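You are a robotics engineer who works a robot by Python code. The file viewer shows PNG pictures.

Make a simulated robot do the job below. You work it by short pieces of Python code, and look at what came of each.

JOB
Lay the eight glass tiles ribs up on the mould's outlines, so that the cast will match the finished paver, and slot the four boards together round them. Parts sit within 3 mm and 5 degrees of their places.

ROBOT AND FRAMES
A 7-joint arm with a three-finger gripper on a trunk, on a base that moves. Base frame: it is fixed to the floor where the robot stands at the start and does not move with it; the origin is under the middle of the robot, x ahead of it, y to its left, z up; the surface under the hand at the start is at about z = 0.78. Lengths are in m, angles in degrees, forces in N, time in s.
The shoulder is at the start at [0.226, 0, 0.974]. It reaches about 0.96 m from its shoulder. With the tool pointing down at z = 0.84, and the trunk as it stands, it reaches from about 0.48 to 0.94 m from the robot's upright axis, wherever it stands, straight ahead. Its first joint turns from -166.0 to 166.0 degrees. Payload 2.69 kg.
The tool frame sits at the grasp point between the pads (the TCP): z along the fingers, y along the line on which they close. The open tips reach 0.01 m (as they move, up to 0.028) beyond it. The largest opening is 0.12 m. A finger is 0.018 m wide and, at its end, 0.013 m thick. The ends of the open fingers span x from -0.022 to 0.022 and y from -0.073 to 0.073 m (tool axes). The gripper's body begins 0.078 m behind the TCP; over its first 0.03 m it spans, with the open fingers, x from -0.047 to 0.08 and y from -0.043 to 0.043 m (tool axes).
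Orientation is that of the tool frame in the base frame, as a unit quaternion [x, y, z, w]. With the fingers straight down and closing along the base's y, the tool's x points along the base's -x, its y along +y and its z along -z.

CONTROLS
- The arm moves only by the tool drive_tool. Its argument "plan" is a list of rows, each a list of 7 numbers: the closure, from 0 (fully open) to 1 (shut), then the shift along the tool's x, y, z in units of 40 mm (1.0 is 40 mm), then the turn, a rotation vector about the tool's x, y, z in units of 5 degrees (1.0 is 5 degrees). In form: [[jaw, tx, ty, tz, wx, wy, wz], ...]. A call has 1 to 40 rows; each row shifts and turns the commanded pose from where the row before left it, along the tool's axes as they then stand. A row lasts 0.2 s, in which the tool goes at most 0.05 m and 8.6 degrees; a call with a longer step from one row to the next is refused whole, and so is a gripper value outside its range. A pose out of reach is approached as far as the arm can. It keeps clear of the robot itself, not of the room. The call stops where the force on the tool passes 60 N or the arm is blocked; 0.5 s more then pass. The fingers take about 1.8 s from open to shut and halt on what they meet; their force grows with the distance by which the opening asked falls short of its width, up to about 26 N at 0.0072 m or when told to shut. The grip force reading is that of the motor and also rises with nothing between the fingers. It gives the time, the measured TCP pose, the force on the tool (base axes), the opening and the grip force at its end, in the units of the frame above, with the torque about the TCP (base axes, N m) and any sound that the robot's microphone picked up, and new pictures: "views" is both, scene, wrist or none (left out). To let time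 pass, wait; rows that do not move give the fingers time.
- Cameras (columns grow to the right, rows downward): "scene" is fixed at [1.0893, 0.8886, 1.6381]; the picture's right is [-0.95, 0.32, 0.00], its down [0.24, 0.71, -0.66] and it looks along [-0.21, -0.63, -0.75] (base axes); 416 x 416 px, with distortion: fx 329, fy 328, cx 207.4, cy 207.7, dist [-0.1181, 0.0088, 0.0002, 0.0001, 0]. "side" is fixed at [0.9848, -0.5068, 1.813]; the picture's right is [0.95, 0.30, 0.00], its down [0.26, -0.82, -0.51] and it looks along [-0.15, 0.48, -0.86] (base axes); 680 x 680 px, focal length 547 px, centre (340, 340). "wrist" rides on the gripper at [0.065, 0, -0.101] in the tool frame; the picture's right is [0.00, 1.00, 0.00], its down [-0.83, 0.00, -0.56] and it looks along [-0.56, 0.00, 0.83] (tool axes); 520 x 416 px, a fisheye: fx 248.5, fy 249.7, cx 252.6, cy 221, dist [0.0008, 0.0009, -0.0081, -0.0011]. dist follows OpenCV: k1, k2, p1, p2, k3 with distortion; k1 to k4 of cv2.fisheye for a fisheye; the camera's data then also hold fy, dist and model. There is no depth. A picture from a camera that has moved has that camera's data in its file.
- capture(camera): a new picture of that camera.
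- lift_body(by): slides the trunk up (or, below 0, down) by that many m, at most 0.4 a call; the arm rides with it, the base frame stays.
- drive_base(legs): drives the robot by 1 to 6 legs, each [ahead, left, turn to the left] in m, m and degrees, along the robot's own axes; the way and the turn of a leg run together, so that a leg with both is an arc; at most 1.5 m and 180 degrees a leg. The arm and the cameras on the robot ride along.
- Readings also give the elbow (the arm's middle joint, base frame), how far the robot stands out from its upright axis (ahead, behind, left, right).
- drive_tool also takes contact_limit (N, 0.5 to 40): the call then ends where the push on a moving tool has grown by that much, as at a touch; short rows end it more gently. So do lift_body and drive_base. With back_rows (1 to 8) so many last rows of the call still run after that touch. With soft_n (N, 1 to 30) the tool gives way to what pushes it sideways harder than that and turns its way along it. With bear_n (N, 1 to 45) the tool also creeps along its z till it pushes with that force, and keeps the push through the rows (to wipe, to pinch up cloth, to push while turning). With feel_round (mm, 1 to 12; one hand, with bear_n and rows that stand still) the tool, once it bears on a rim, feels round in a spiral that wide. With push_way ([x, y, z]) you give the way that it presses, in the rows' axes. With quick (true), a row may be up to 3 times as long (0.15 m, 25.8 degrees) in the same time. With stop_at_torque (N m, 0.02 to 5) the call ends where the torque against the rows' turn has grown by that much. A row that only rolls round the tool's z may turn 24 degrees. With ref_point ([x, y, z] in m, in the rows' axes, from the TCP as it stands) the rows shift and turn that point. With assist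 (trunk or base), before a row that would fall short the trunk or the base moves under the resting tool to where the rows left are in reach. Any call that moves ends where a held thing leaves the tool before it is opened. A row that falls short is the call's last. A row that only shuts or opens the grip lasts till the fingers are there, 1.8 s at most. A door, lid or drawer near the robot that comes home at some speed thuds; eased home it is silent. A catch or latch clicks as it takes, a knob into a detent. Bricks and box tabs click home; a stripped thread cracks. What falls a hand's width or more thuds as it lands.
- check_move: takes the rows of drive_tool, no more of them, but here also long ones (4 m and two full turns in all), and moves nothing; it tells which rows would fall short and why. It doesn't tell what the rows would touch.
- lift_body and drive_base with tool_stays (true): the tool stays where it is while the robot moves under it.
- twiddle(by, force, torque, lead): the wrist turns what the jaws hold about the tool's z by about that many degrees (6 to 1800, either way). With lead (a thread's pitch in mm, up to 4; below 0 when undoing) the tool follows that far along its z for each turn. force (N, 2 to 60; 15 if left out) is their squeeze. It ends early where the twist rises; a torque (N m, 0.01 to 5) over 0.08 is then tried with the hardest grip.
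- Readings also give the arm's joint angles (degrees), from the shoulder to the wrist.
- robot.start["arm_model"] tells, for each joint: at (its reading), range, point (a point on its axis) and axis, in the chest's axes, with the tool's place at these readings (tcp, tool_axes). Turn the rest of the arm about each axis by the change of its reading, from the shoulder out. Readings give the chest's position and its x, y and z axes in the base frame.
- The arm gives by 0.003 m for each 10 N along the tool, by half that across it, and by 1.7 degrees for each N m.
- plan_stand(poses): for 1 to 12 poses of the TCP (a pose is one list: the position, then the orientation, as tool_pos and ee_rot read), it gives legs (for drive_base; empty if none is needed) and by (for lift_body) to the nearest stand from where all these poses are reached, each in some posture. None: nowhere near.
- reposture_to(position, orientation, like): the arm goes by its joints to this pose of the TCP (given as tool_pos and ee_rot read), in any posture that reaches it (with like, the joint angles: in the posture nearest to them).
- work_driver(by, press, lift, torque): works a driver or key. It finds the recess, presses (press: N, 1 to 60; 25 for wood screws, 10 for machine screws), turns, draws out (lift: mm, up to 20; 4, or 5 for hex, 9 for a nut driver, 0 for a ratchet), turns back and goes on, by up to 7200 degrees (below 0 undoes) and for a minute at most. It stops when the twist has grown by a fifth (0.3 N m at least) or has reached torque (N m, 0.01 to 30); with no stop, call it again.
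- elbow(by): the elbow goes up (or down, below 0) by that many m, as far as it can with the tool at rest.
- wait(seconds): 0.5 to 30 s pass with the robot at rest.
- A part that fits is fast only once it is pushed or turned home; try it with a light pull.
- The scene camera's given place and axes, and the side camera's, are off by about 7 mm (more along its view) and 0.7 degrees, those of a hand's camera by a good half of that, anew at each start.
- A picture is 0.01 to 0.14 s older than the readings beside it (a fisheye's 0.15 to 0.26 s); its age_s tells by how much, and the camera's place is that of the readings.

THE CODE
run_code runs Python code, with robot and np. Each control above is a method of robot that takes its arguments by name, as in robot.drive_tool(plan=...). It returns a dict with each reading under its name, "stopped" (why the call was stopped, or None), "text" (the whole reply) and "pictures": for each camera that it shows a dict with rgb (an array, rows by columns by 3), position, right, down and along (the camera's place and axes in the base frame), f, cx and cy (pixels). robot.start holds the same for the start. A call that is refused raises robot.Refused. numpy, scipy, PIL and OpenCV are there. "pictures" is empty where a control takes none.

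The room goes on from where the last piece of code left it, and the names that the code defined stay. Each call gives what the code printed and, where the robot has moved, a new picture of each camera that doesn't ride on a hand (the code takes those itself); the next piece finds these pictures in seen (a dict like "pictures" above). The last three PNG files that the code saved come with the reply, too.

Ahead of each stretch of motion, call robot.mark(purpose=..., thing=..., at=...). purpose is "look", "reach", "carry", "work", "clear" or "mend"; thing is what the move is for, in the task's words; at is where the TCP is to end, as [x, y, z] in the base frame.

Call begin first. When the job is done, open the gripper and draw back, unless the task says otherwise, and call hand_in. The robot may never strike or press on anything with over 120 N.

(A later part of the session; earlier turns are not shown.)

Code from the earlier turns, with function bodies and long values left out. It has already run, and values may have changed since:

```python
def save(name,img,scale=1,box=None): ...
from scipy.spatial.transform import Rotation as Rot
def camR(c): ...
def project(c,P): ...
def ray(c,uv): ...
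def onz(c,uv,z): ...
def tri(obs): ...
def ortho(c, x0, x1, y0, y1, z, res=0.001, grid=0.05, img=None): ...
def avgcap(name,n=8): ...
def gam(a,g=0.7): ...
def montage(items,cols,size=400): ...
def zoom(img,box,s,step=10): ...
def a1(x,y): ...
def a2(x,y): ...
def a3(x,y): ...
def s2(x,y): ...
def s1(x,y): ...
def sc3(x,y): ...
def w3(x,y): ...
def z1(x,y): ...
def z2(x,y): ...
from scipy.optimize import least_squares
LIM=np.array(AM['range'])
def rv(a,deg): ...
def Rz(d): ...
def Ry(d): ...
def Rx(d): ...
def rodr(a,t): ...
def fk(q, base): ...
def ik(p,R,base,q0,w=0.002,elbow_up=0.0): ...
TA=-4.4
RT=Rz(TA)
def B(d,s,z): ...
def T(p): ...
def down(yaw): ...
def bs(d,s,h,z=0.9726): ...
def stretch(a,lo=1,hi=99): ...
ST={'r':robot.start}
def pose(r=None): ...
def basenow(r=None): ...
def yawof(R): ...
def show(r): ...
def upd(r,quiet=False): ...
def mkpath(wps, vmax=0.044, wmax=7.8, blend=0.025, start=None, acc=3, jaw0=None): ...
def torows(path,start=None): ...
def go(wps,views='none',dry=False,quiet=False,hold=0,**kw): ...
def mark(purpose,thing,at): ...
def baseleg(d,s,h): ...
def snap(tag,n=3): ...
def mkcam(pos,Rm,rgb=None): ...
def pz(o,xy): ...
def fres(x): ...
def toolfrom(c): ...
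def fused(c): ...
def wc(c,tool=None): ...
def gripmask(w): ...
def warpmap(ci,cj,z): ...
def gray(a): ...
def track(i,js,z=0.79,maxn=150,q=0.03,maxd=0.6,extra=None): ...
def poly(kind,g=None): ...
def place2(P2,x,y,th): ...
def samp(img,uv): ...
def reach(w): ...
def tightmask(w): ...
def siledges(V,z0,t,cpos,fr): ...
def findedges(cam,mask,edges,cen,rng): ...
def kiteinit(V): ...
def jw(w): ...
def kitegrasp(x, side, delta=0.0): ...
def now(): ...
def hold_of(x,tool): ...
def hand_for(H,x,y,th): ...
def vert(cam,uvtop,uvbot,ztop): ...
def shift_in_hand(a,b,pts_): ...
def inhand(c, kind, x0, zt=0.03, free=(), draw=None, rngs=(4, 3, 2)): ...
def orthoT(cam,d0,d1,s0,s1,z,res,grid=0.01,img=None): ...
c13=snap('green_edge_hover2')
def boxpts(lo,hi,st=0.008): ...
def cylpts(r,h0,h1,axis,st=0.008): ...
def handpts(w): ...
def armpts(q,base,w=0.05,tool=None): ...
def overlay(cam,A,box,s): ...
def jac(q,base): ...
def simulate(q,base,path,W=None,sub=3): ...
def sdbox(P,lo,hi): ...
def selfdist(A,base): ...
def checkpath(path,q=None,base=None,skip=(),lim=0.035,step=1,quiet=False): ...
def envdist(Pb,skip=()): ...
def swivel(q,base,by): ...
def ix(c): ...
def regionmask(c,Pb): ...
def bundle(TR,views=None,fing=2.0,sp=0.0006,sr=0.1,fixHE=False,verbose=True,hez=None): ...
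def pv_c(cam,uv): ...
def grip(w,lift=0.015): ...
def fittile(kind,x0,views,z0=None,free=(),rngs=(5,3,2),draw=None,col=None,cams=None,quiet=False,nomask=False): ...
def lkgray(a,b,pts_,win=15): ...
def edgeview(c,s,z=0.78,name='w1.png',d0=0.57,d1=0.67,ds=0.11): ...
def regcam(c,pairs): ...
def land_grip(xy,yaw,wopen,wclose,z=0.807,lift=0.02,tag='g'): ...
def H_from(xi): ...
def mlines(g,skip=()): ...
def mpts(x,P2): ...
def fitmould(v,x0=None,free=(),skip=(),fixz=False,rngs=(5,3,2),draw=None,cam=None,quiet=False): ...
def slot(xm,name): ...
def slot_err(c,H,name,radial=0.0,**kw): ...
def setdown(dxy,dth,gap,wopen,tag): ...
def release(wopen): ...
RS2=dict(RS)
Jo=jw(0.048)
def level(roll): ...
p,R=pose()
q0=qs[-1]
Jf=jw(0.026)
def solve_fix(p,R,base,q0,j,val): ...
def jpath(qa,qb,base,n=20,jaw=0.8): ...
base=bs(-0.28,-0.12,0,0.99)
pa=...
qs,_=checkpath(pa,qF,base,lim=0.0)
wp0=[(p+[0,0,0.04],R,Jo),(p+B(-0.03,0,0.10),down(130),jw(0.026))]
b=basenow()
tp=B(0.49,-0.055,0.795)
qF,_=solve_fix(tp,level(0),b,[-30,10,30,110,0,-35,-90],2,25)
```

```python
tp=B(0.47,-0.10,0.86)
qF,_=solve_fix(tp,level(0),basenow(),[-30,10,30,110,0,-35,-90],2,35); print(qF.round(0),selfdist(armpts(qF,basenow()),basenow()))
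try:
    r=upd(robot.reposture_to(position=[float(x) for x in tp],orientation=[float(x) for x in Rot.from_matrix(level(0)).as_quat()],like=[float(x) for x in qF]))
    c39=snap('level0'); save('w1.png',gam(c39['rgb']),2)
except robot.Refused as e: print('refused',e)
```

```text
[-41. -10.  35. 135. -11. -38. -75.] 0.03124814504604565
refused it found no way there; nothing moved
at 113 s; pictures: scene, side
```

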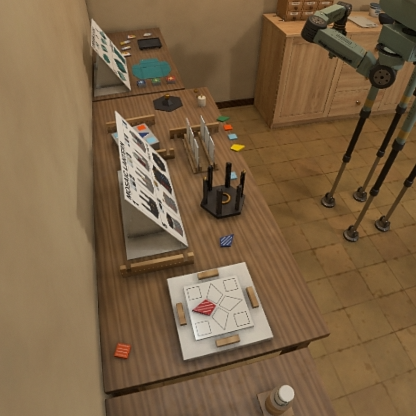

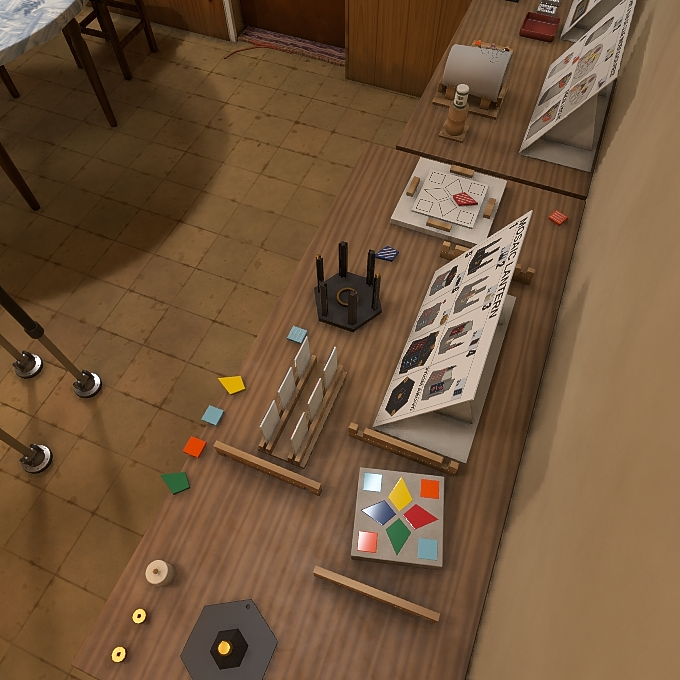

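```python
base=basenow(); qa=np.array(ST['r']['joint angles'])
tp=B(0.535,-0.055,0.785)
qF,_=solve_fix(tp,level(0),base,[-30,10,30,110,0,-35,-90],2,40); print(qF.round(0),selfdist(armpts(qF,base),base))
ts=np.linspace(0,1,25)
def qtraj(x): 
    c=x.reshape(3,7); return qa*(1-ts[:,None])+qF*ts[:,None]+sum(np.sin((k+1)*np.pi*ts)[:,None]*c[k] for k in range(3))
def cost(x):
    Q=qtraj(x); F=[fk(q,base) for q in Q]; P=np.array([f[0] for f in F]); Rm=np.array([f[1] for f in F])
    dR=Rot.from_matrix(np.einsum('nji,njk->nik',Rm[:-1],Rm[1:])).as_rotvec()
    lim=np.maximum(0,Q-(LIM[:,1]-17))+np.maximum(0,(LIM[:,0]+17)-Q)
    E=np.array([f[2][3] for f in F]); eb=(E-[base[0],base[1],0])@Rz(base[2])
    return np.r_[np.diff(Q,axis=0).ravel()/9,np.diff(P,axis=0).ravel()/0.03,np.degrees(dR).ravel()/9,lim.ravel()/2,np.maximum(0,0.27-eb[:,0])/0.01,np.maximum(0,(P@RT)[:,0]-0.535)/0.005]
s=least_squares(cost,np.zeros(21)); Q=qtraj(s.x)
WP=[(*fk(q,base)[:2],jw(0.026)) for q in Q[1:]]; WP[-1]=(tp,level(0),jw(0.026))
pa=mkpath(WP,blend=0.0,vmax=0.042,wmax=7.5); qs,_=checkpath(pa,lim=0.05)
for k in range(0,len(pa),3): print(T(pa[k][0]).round(2),np.array(qs[k]).round(0))
print(Q[::4].round(0)); print(robot.check_move(plan=torows(pa))['text'])
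```

```text
[-51.  -3.  40. 116. -26. -27. -64.] 0.07550312164578207
39 rows q [-108.   11.  106.  116.   -8.  -23.  -93.] elb [-0.045 -0.053  0.676] err 0.0000 margin [56. 20. 41. 28. 91. 25. 69.] self 0.029 {}
[-0.11 -0.6   0.91] [  42.  104.   84.  104.   73.   90. -103.]
[-0.05 -0.58  0.92] [ 26.  95.  78. 108.  67.  85. -98.]
[ 0.02 -0.57  0.94] [ 10.  84.  72. 110.  61.  80. -93.]
[ 0.08 -0.54  0.96] [ -3.  72.  68. 110.  55.  77. -89.]
[ 0.15 -0.52  0.98] [-13.  59.  66. 108.  49.  74. -85.]
[ 0.2  -0.49  0.99] [-20.  47.  64. 107.  43.  70. -83.]
[ 0.26 -0.47  1.  ] [-25.  35.  62. 106.  37.  65. -82.]
[ 0.31 -0.43  1.01] [-28.  24.  59. 107.  31.  57. -82.]
[ 0.37 -0.39  1.01] [-29.  15.  55. 109.  25.  45. -82.]
[ 0.43 -0.32  1.01] [-29.   8.  50. 114.  16.  29. -82.]
[ 0.49 -0.24  0.98] [-32.   4.  45. 118.   9.  10. -84.]
[ 0.53 -0.15  0.91] [-73.   5.  79. 119.  10.  -8. -95.]
[ 0.54 -0.08  0.82] [-105.    8.  103.  117.   -6.  -20.  -90.]
[[  45.  105.   85.  103.   74.   91. -103.]
 [  10.   85.   72.  110.   61.   81.  -93.]
 [ -15.   57.   66.  108.   46.   72.  -84.]
 [ -31.   30.   66.  106.   28.   57.  -78.]
 [ -40.   12.   64.  113.    9.   31.  -75.]
 [ -46.    4.   54.  119.   -9.   -0.  -71.]
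 [ -51.   -3.   40.  116.  -26.  -27.  -64.]]
every row is in reach
at 113 s; pictures: scene, side
```

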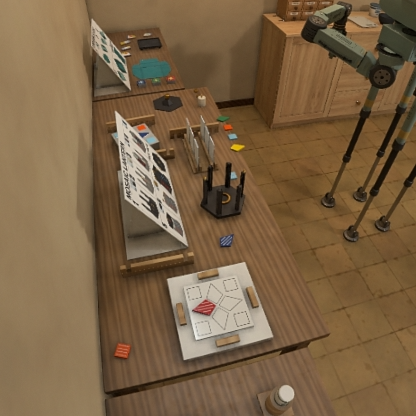

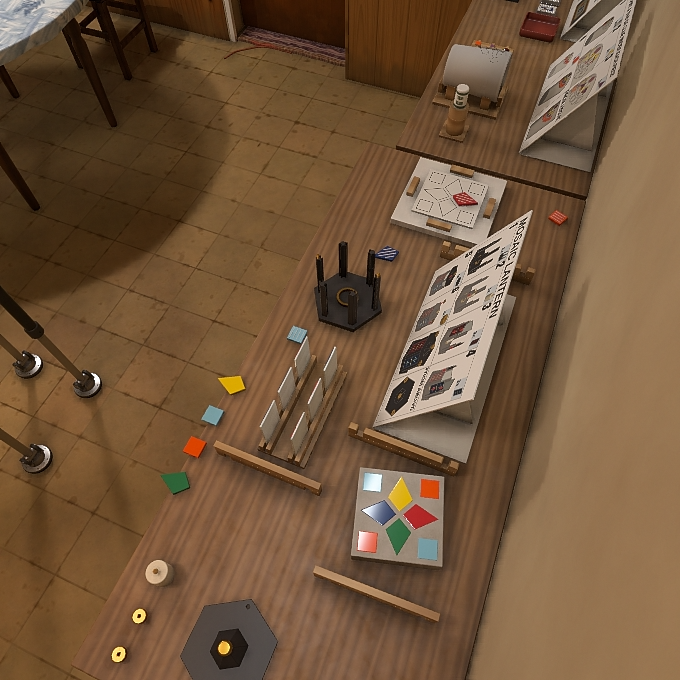

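```python
k=17
print(Q[k].round(0),T(WP[k-1][0]))
r=go(WP[:k],blend=0.0,vmax=0.047,wmax=8.2)
tp=B(0.515,-0.055,0.79)
qF,_=solve_fix(tp,level(0),basenow(),[-30,10,30,110,0,-35,-90],2,30); print(qF.round(0),selfdist(armpts(qF,basenow()),basenow()))
for o in jpath(ST['r']['joint angles'],qF,basenow(),8): print(o)
```

```text
[-42.  10.  62. 115.   4.  23. -74.] [ 0.4476 -0.3022  1.0076]
t=118.7 stop: None | p [ 0.4217 -0.3352  1.0077] T [ 0.4462 -0.3019  1.0077] yaw 82.2 zax [ 0.499 -0.376  0.781] | F [0.0, 0.2, 0.1] w 0.0268 gf 0.1 | q [-28.0, 7.1, 46.6, 115.1, 13.1, 23.2, -81.4] elbT [ 0.012 -0.11   0.676] chz 1.0312
   >> joints allow a turn about the tool's z of: [260.0, -160.0]
   err mm [-1.4  0.4  0.1] deg [-0.27 -0.12  0.03]
[-42.  -6.  30. 120. -28. -29. -62.] 0.05815511952124069
([0.45, -0.3, 1.01], [0.01, -0.11, 0.68], 0.214, 0.119)
([0.48, -0.25, 0.99], [0.0, -0.11, 0.68], 0.187, 0.108)
([0.5, -0.21, 0.96], [-0.01, -0.11, 0.67], 0.158, 0.1)
([0.52, -0.17, 0.93], [-0.02, -0.12, 0.67], 0.13, 0.093)
([0.53, -0.13, 0.89], [-0.03, -0.12, 0.67], 0.102, 0.086)
([0.53, -0.1, 0.86], [-0.03, -0.13, 0.67], 0.068, 0.077)
([0.53, -0.07, 0.82], [-0.04, -0.13, 0.67], 0.052, 0.067)
([0.51, -0.05, 0.79], [-0.05, -0.14, 0.67], 0.063, 0.058)
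at 119 s; pictures: scene, side
```

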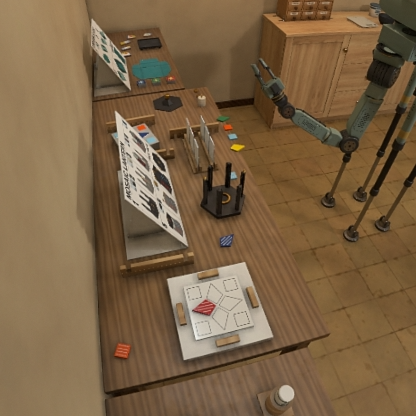

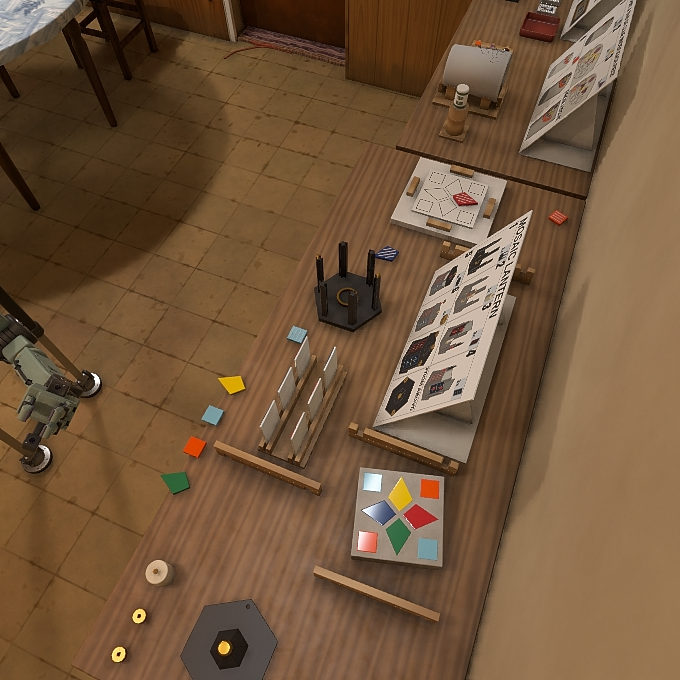

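```python
tp=B(0.505,-0.277,0.795)
qF,_=solve_fix(tp,level(0),basenow(),[-10,10,30,110,30,-35,-120],2,25); print(qF.round(0),selfdist(armpts(qF,basenow()),basenow()))
for o in jpath(ST['r']['joint angles'],qF,basenow(),6): print(o)
mark('reach','green kite tile (to turn it over)',B(0.575,-0.277,0.783))
try:
    r=upd(robot.reposture_to(position=[float(x) for x in tp],orientation=[float(x) for x in Rot.from_matrix(level(0)).as_quat()],like=[float(x) for x in qF]))
    c39=snap('level0'); save('w1.png',gam(c39['rgb']),2)
    print(T(pose()[0]),np.degrees(Rot.from_matrix(pose()[1]@level(0).T).as_rotvec()))
except robot.Refused as e: print('refused',e)
```

```text
[   1.   -2.   25.  118.   47.  -35. -131.] 0.07681873824442265
([0.45, -0.3, 1.01], [0.01, -0.11, 0.68], 0.214, 0.119)
([0.47, -0.32, 0.97], [0.01, -0.12, 0.68], 0.184, 0.111)
([0.5, -0.33, 0.93], [-0.0, -0.13, 0.67], 0.15, 0.1)
([0.51, -0.32, 0.88], [-0.02, -0.13, 0.67], 0.105, 0.09)
([0.51, -0.3, 0.84], [-0.03, -0.13, 0.67], 0.069, 0.082)
([0.51, -0.28, 0.8], [-0.04, -0.13, 0.67], 0.073, 0.077)
t=120.6 stop: None | p [ 0.4825 -0.3145  0.7945] T [ 0.5052 -0.2766  0.7945] yaw 85.4 zax [ 0.997 -0.081  0.003] | F [0.5, -0.3, -0.3] w 0.0268 gf 0.1 | q [-5.8, -1.8, 31.1, 117.5, 46.5, -34.6, -130.0] elbT [-0.039 -0.136  0.667] chz 1.0308
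[ 0.5052 -0.2766  0.7945] [-0.2928 -0.1607 -0.2407]
at 121 s; pictures: scene, side, w1.png
```

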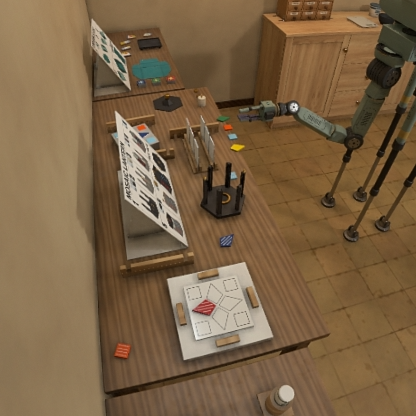

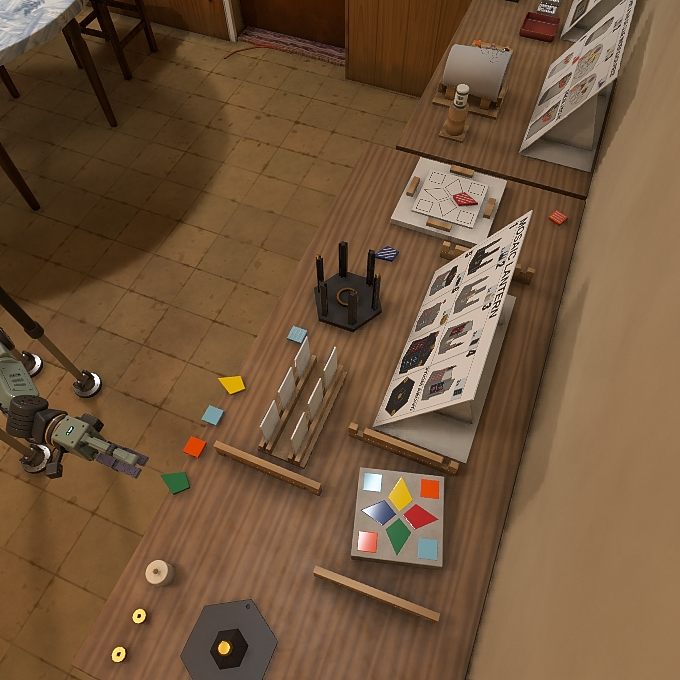

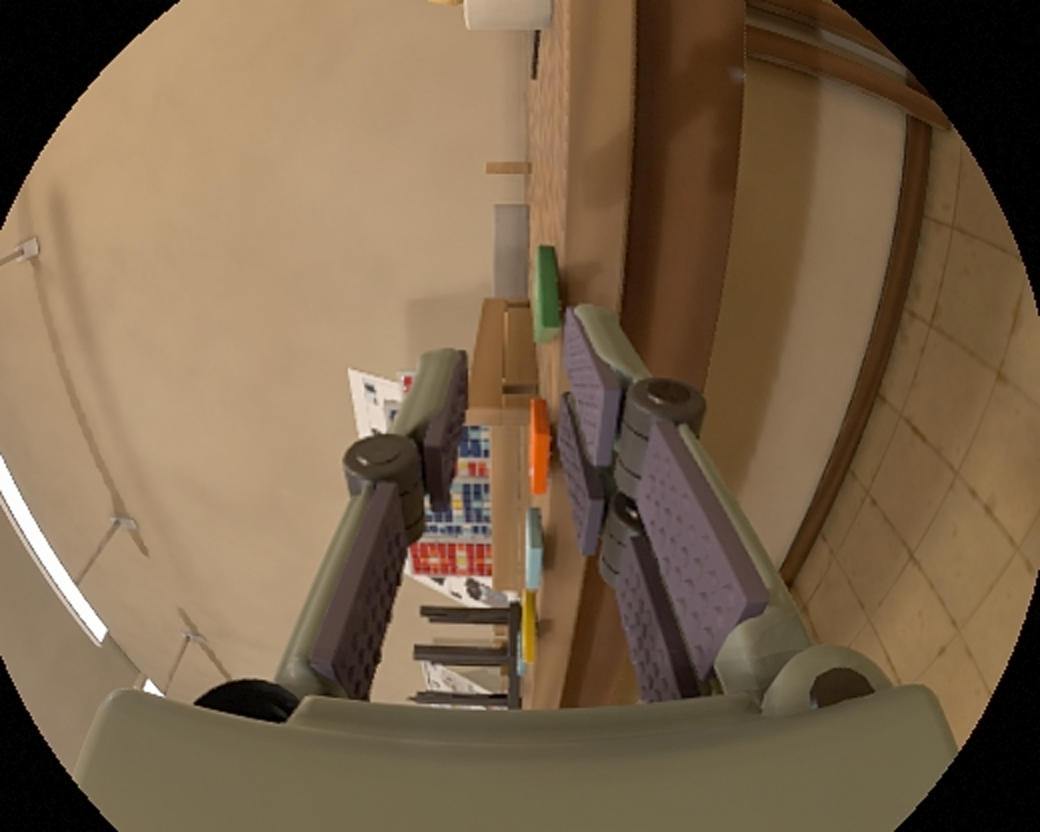

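```python
def ond(cam,uv,d):
    o=T(cam['position']); D=ray(cam,uv)@RT; return o+D*((d-o[0])/D[:,0])[:,None]
cam=wc(c39); print(T(cam['position']))
save('w1.png',zoom(gam(c39['rgb']),(240,110,330,260),7))
for P in ([0.577,-0.2776,0.786],[0.577,-0.2776,0.780],[0.619,-0.300,0.786],[0.619,-0.300,0.78],[0.607,-0.33,0.78],[0.594,-0.188,0.786],[0.594,-0.222,0.78]): print(P,project(cam,B(*P)).round(1))
```

```text
[ 0.4042 -0.3379  0.7969]
[0.577, -0.2776, 0.786] [268.1 159.5]
[0.577, -0.2776, 0.78] [276.3 159.7]
[0.619, -0.3, 0.786] [266.5 119.2]
[0.619, -0.3, 0.78] [273.5 119.4]
[0.607, -0.33, 0.78] [276.   85.7]
[0.594, -0.188, 0.786] [263.1 242.4]
[0.594, -0.222, 0.78] [271.2 212.5]
at 121 s; pictures: w1.png
```

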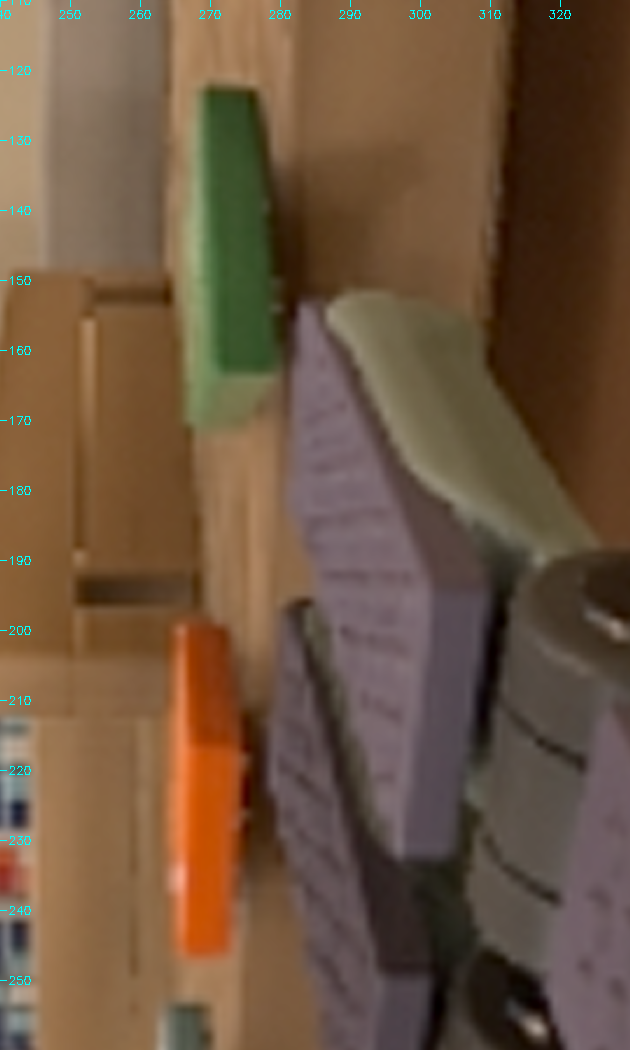

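```python
Jf=jw(0.022)
def lvl_info(c,roll):
    p,R=fused(c); print('T',T(p),'rot err',T(np.degrees(Rot.from_matrix(R@level(roll).T).as_rotvec())).round(2),'w',c['w'])
r=go([(B(0.535,-0.278,0.783),level(0),Jf),(B(0.567,-0.278,0.783),level(0),Jf)],start=now(),vmax=0.02,blend=0.008,hold=2)
c40=snap('green_face_near'); lvl_info(c40,0)
cam=wc(c40)
for P in ([0.577,-0.2776,0.786],[0.577,-0.2776,0.780],[0.619,-0.300,0.786],[0.619,-0.300,0.78],[0.607,-0.33,0.78],[0.594,-0.188,0.786],[0.594,-0.222,0.78]): print(P,project(cam,B(*P)).round(1))
save('w1.png',zoom(gam(c40['rgb']),(200,80,340,300),5))
S3,_=avgcap('side',2); RS2['rgb']=gam(S3['rgb']); save('w2.png',orthoT(RS2,0.52,0.66,-0.36,-0.16,0.78,0.00025,0.01))
```

```text
t=122.3 stop: None | p [ 0.5436 -0.323   0.7841] T [ 0.5668 -0.2803  0.7841] yaw 85.9 zax [ 0.997 -0.072 -0.002] | F [-0.2, 0.4, 0.4] w 0.0226 gf 0.0 | q [-5.2, 7.8, 30.5, 106.3, 47.1, -34.5, -135.5] elbT [ 0.018 -0.13   0.675] chz 1.0308
   >> mean force: [0.89, -0.01, -0.16]
   >> joints allow a turn about the tool's z of: [360.0, -40.0]
   err mm [-0.4 -2.3  1.1] deg [0.46 0.1  0.27]
T [ 0.5665 -0.2793  0.7842] rot err [0.45 0.21 0.24] w 0.0226
[0.577, -0.2776, 0.786] [252.9 204.7]
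[0.577, -0.2776, 0.78] [264.6 204.8]
[0.619, -0.3, 0.786] [252.9 140.2]
[0.619, -0.3, 0.78] [262.5 140.3]
[0.607, -0.33, 0.78] [264.1  94.5]
[0.594, -0.188, 0.786] [252.7 292.7]
[0.594, -0.222, 0.78] [261.3 261.6]
at 122 s; pictures: scene, side, w1.png, w2.png
```

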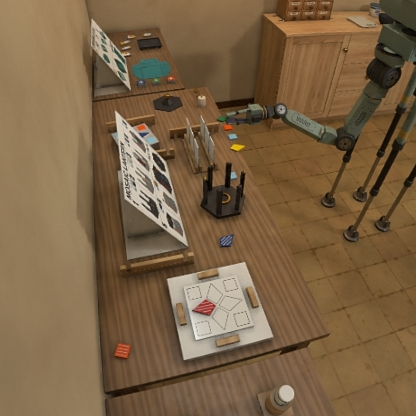

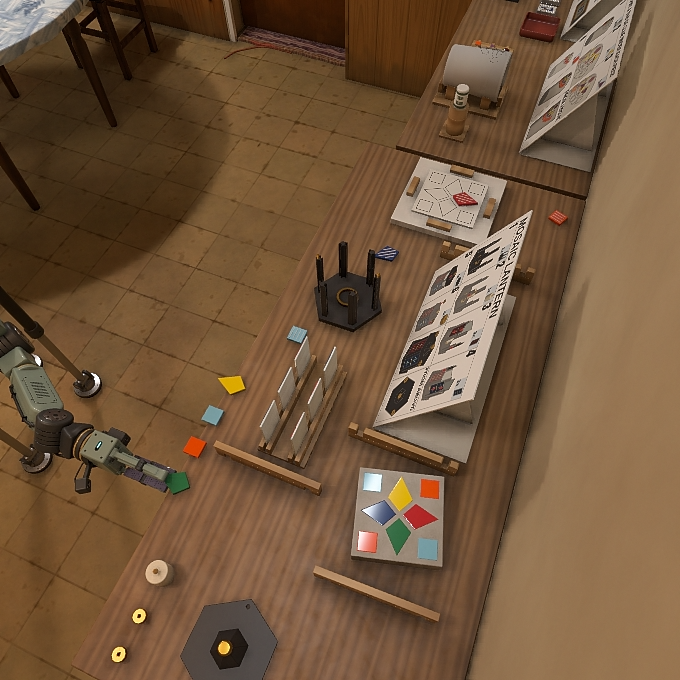

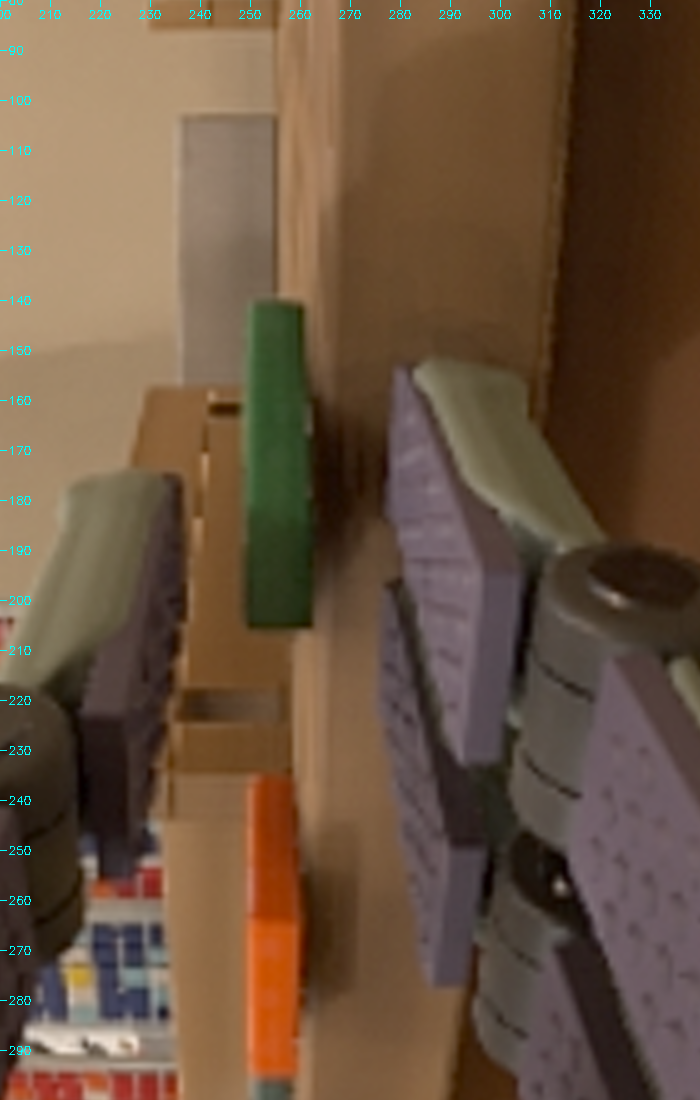

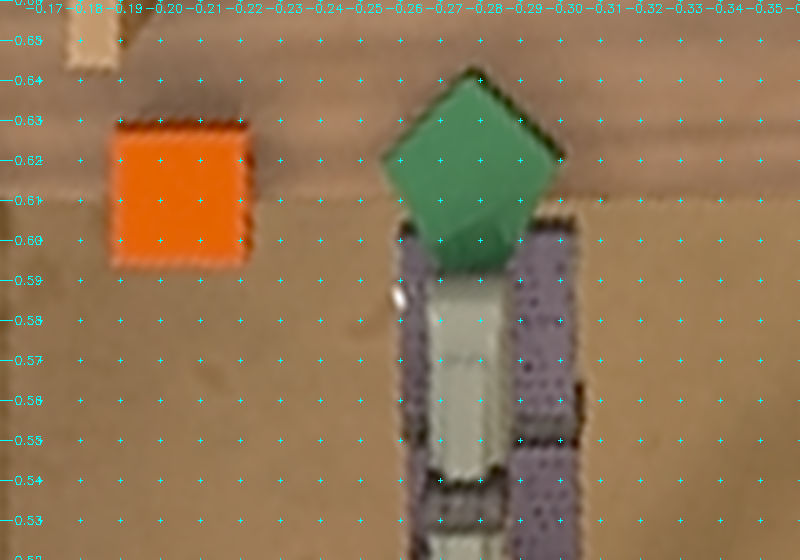

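```python
Jp=jw(0.002)
def pinch_and_roll(dT,roll0,sgn,tag):
    p,R=now(); tg=p+B(*dT)
    r=go([(tg,level(roll0),Jf)],start=(p,R),vmax=0.004,acc=2,quiet=True)
    r=upd(robot.drive_tool(plan=[[Jp,0,0,0,0,0,0]]*3)); ST['jaw']=Jp
    c=snap(tag+'_pinched'); lvl_info(c,roll0)
    if not(0.004<r['gripper_width']<0.0085) or np.linalg.norm(r['mean force'])>8: print('check the grip'); return c,None
    up=level(roll0).T@np.array([0,0,1.])/0.04
    rows=[[Jp,*(up*d),0,0,0] for d in (0.003,0.008,0.012,0.009,0.003)]+[[Jp,0,0,0,0,0,sgn*a/5] for a in (6,13,19,21,21,21,21,20,19,13,6)]
    rows+=[[Jp,*(up*d),0,0,0] for d in (0.004,0.009,0.009,0.005,0.002)]+[[Jp,0,0,0,0,0,0]]*2   # after the half turn this is downward
    mark('work','turn the %s tile over'%tag,tg)
    r=upd(robot.drive_tool(plan=[[float(x) for x in row] for row in rows]))
    c2_=snap(tag+'_rolled'); lvl_info(c2_,roll0+180)
    return c,c2_
c41,c42=pinch_and_roll((0.006,0.0013,0.0008),0,1,'green kite')
save('w1.png',np.hstack([zoom(gam(c['rgb']),(200,80,340,300),5) for c in (c41,c42) if c is not None]))
S3,_=avgcap('side',2); RS2['rgb']=gam(S3['rgb']); save('w2.png',orthoT(RS2,0.52,0.66,-0.36,-0.16,0.78,0.00025,0.01))
```

```text
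t=124.5 stop: None | p [ 0.5491 -0.3211  0.7838] T [ 0.5721 -0.278   0.7838] yaw 85.8 zax [ 0.997 -0.074  0.002] | F [0.2, -0.2, -0.3] w 0.0079 gf 26.0 | q [-5.2, 8.4, 30.2, 105.3, 47.2, -33.7, -136.7] elbT [ 0.024 -0.132  0.677] chz 1.0308
   >> mean force: [0.33, -0.04, 0.3]
   >> joints allow a turn about the tool's z of: [360.0, -40.0]
T [ 0.572  -0.2778  0.7846] rot err [-0.12 -0.15  0.17] w 0.0079
t=129.2 stop: None | p [ 0.5506 -0.3208  0.7878] T [ 0.5736 -0.2776  0.7878] yaw -94.2 zax [ 0.997 -0.074  0.004] | F [0.2, 0.5, -1.1] w 0.0079 gf 25.8 | q [-30.8, 14.1, 60.8, 105.7, 47.5, -39.4, 35.7] elbT [ 0.043 -0.094  0.683] chz 1.0308
   >> mean force: [0.4, 0.03, -0.32]
   >> joints allow a turn about the tool's z of: [230.0, -220.0]
T [ 0.5737 -0.2778  0.7883] rot err [-0.44 -0.21  0.13] w 0.0079
at 129 s; pictures: scene, side, w1.png, w2.png
```

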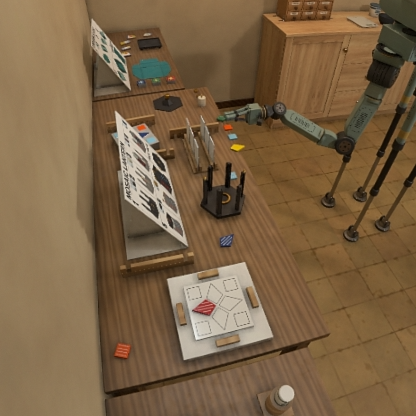

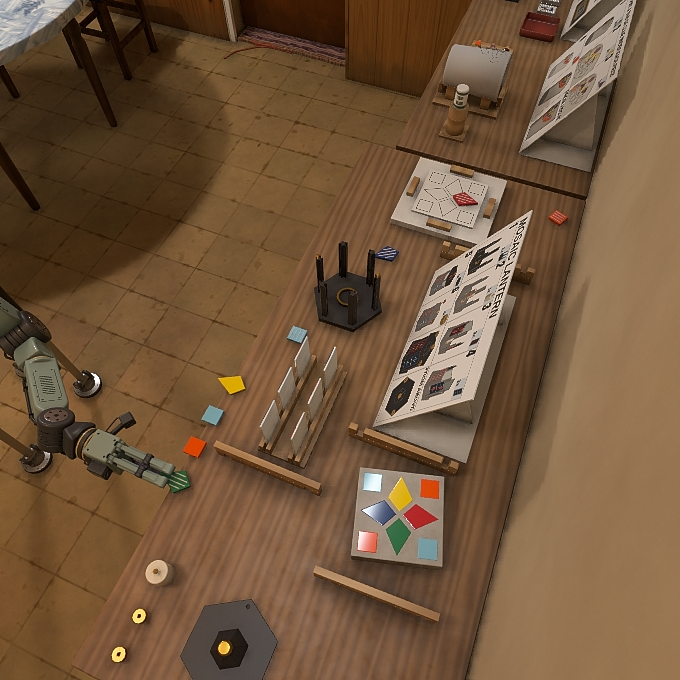

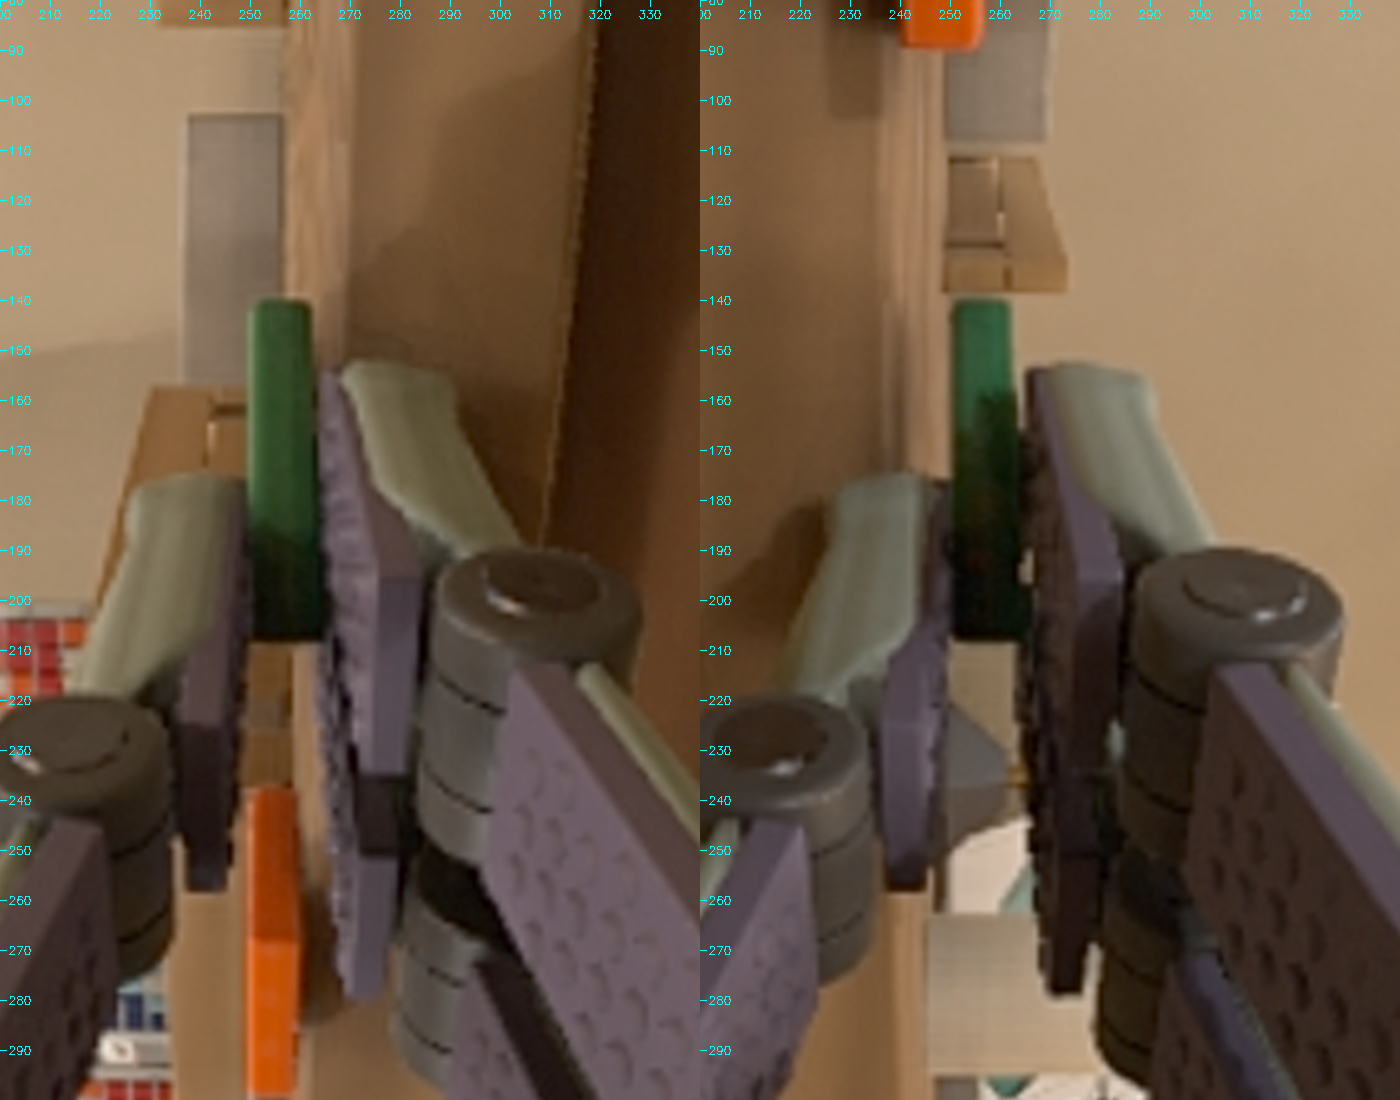

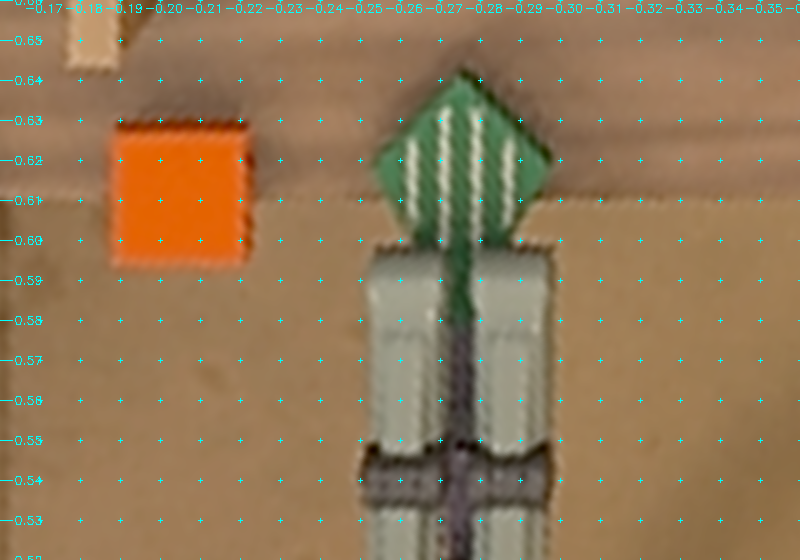

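```python
p,R=now()
r=go([(p+B(0.001,0,-0.0042),level(180),Jp)],start=(p,R),vmax=0.003,acc=1,hold=2)
c43=snap('green_flipped_set'); lvl_info(c43,180)
save('w1.png',zoom(gam(c43['rgb']),(200,60,340,260),5))
```

```text
t=130.1 stop: None | p [ 0.5508 -0.3216  0.7854] T [ 0.5738 -0.2784  0.7854] yaw -94.4 zax [ 0.997 -0.076 -0.006] | F [-0.2, 0.3, 0.3] w 0.0079 gf 25.7 | q [-30.7, 14.2, 60.8, 105.3, 47.4, -39.5, 36.1] elbT [ 0.043 -0.094  0.685] chz 1.0308
   >> mean force: [0.0, 0.42, -0.24]
   >> joints allow a turn about the tool's z of: [230.0, -220.0]
   err mm [-0.9 -0.6  1.3] deg [0.24 0.33 0.04]
T [ 0.5735 -0.2779  0.7854] rot err [0.21 0.21 0.09] w 0.0079
at 130 s; pictures: scene, side, w1.png
```

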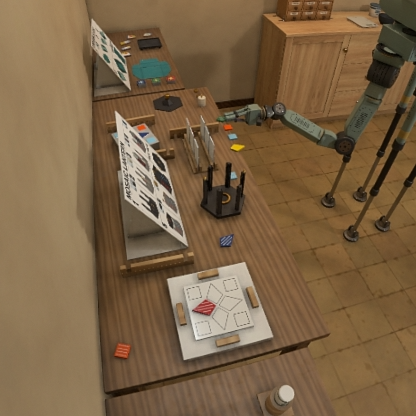

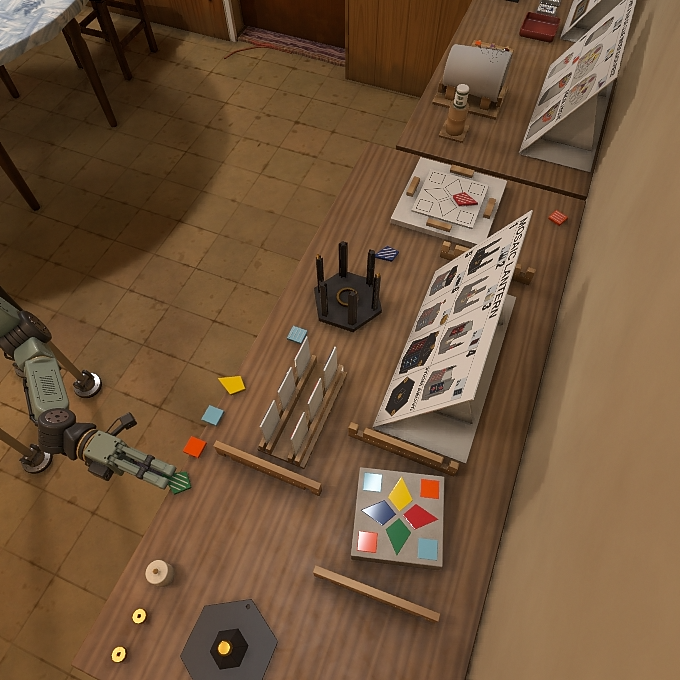

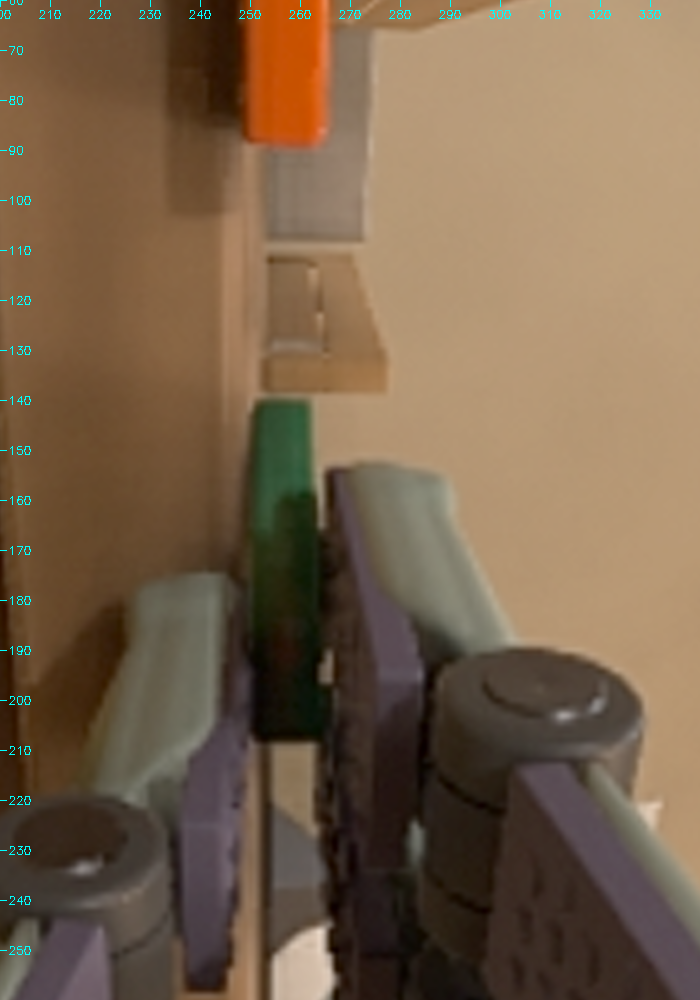

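```python
def open_and_next(roll,s_next,d_next,thing,dback=0.54,z=0.7845):
    mark('clear','turned tile',B(dback,T(pose()[0])[1],z))
    r=upd(robot.drive_tool(plan=[[Jp,0,0,0,0,0,0]][:0]+[[Jf,0,0,0,0,0,0]]*2),True); ST['jaw']=Jf
    p,R=now() if False else pose(); s0=T(p)[1]
    mark('reach',thing+' (to turn it over)',B(0.573,s_next,z))
    wp=[(B(dback-0.006,s0,z),level(roll),Jf),(B(dback-0.006,s_next,z),level(roll),Jf),(B(d_next,s_next,z),level(roll),Jf)]
    r=go(wp,vmax=0.02,blend=0.007,hold=2)
    c=snap('near'); lvl_info(c,roll)
    save('w1.png',zoom(gam(c['rgb']),(200,80,340,300),5))
    S3,_=avgcap('side',2); RS2['rgb']=gam(S3['rgb']); save('w2.png',orthoT(RS2,0.54,0.66,-0.32,-0.02,0.78,0.00025,0.01))
    return c
c44=open_and_next(180,-0.2055,0.568,'orange square tile')
```

```text
t=133.4 stop: None | p [ 0.5501 -0.2498  0.7825] T [ 0.5676 -0.2069  0.7825] yaw -94.5 zax [ 0.997 -0.078  0.002] | F [-0.1, 0.3, -0.7] w 0.0223 gf 0.1 | q [-39.4, 6.2, 55.5, 109.8, 33.1, -28.5, 55.1] elbT [ 0.003 -0.106  0.672] chz 1.0308
   >> mean force: [0.28, -0.21, -0.14]
   >> joints allow a turn about the tool's z of: [230.0, -230.0]
   err mm [-0.5 -1.3 -2. ] deg [ 0.11 -0.12 -0.07]
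T [ 0.5683 -0.2065  0.7828] rot err [ 0.11 -0.15 -0.11] w 0.0223
at 133 s; pictures: scene, side, w1.png, w2.png
```

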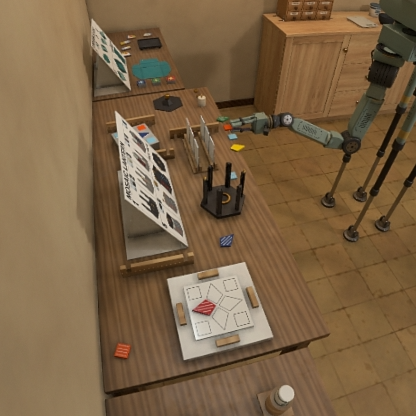

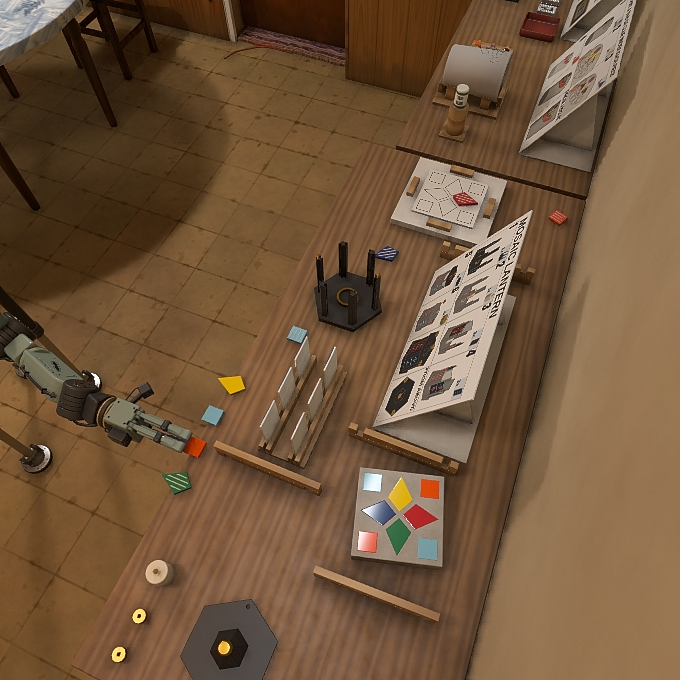

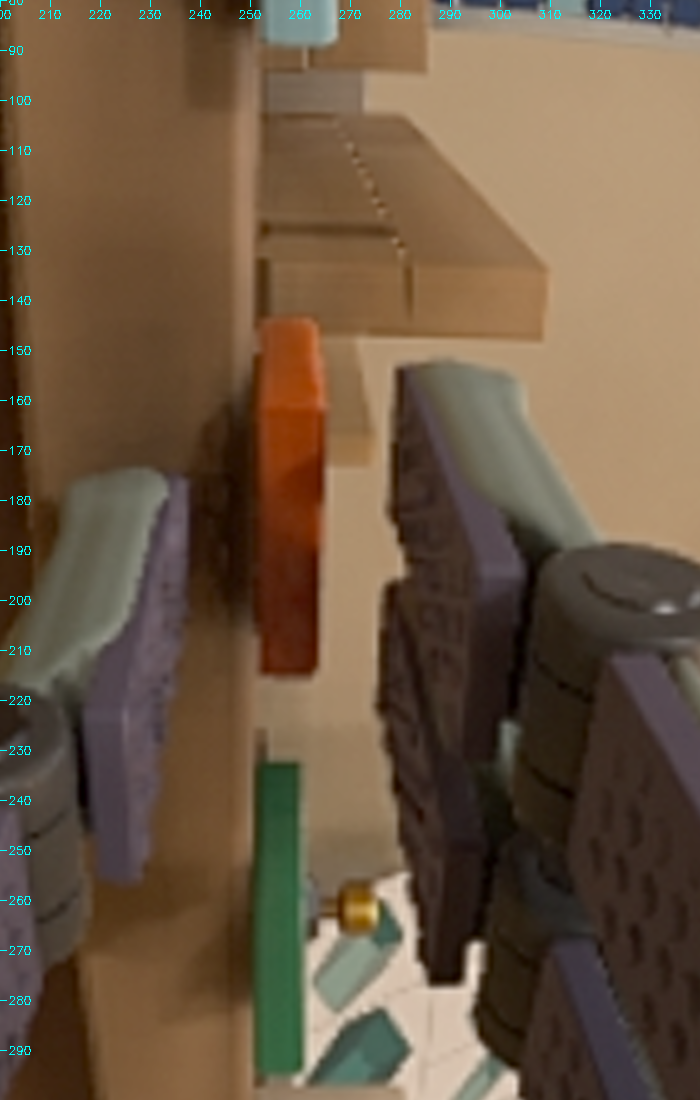

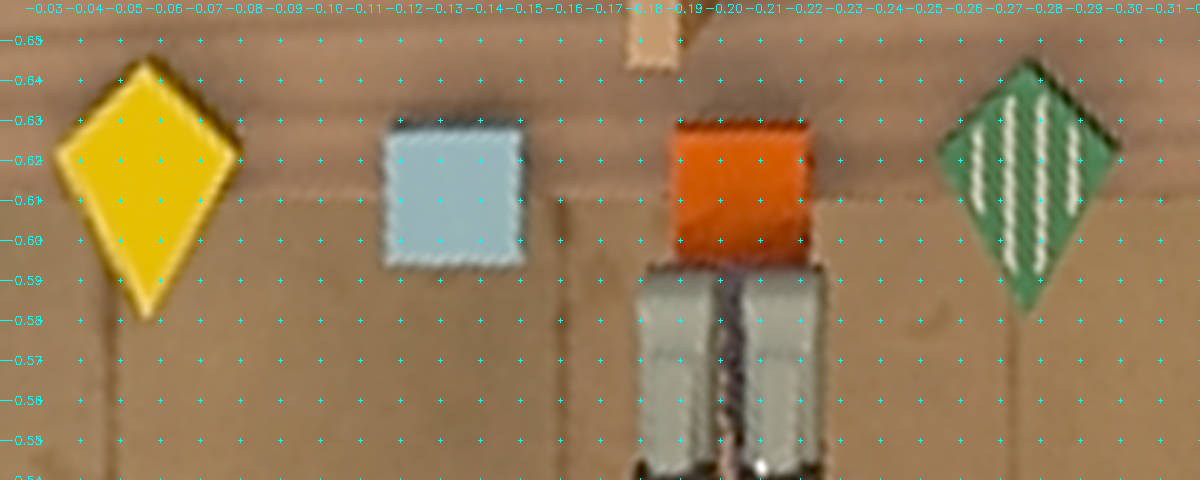

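```python
c45,c46=pinch_and_roll((0.0063,0.0005,0.0010),180,-1,'orange square')
save('w1.png',np.hstack([zoom(gam(c['rgb']),(200,80,340,300),5) for c in (c45,c46) if c is not None]))
S3,_=avgcap('side',2); RS2['rgb']=gam(S3['rgb']); save('w2.png',orthoT(RS2,0.54,0.66,-0.32,-0.02,0.78,0.00025,0.01))
```

```text
t=135.7 stop: None | p [ 0.5577 -0.2487  0.7851] T [ 0.5751 -0.2052  0.7851] yaw -94.5 zax [ 0.997 -0.078 -0.004] | F [-0.5, 0.0, 0.6] w 0.0082 gf 25.8 | q [-38.7, 7.9, 55.4, 109.1, 32.6, -29.8, 54.4] elbT [ 0.011 -0.097  0.675] chz 1.0308
   >> mean force: [-0.24, 0.07, 0.02]
   >> joints allow a turn about the tool's z of: [230.0, -230.0]
T [ 0.5748 -0.2055  0.7851] rot err [ 0.2   0.25 -0.08] w 0.0082
t=140.4 stop: None | p [ 0.5582 -0.2482  0.7919] T [ 0.5756 -0.2046  0.7919] yaw 85.5 zax [ 0.997 -0.078  0.   ] | F [0.1, 0.0, -2.0] w 0.0082 gf 25.7 | q [-10.1, 5.6, 23.8, 109.5, 28.3, -27.9, -117.9] elbT [ 0.009 -0.122  0.672] chz 1.0305
   >> mean force: [-0.07, 0.35, -0.66]
   >> joints allow a turn about the tool's z of: [360.0, -50.0]
T [ 0.5758 -0.2041  0.7928] rot err [-0.04 -0.05 -0.08] w 0.0082
at 140 s; pictures: scene, side, w1.png, w2.png
```

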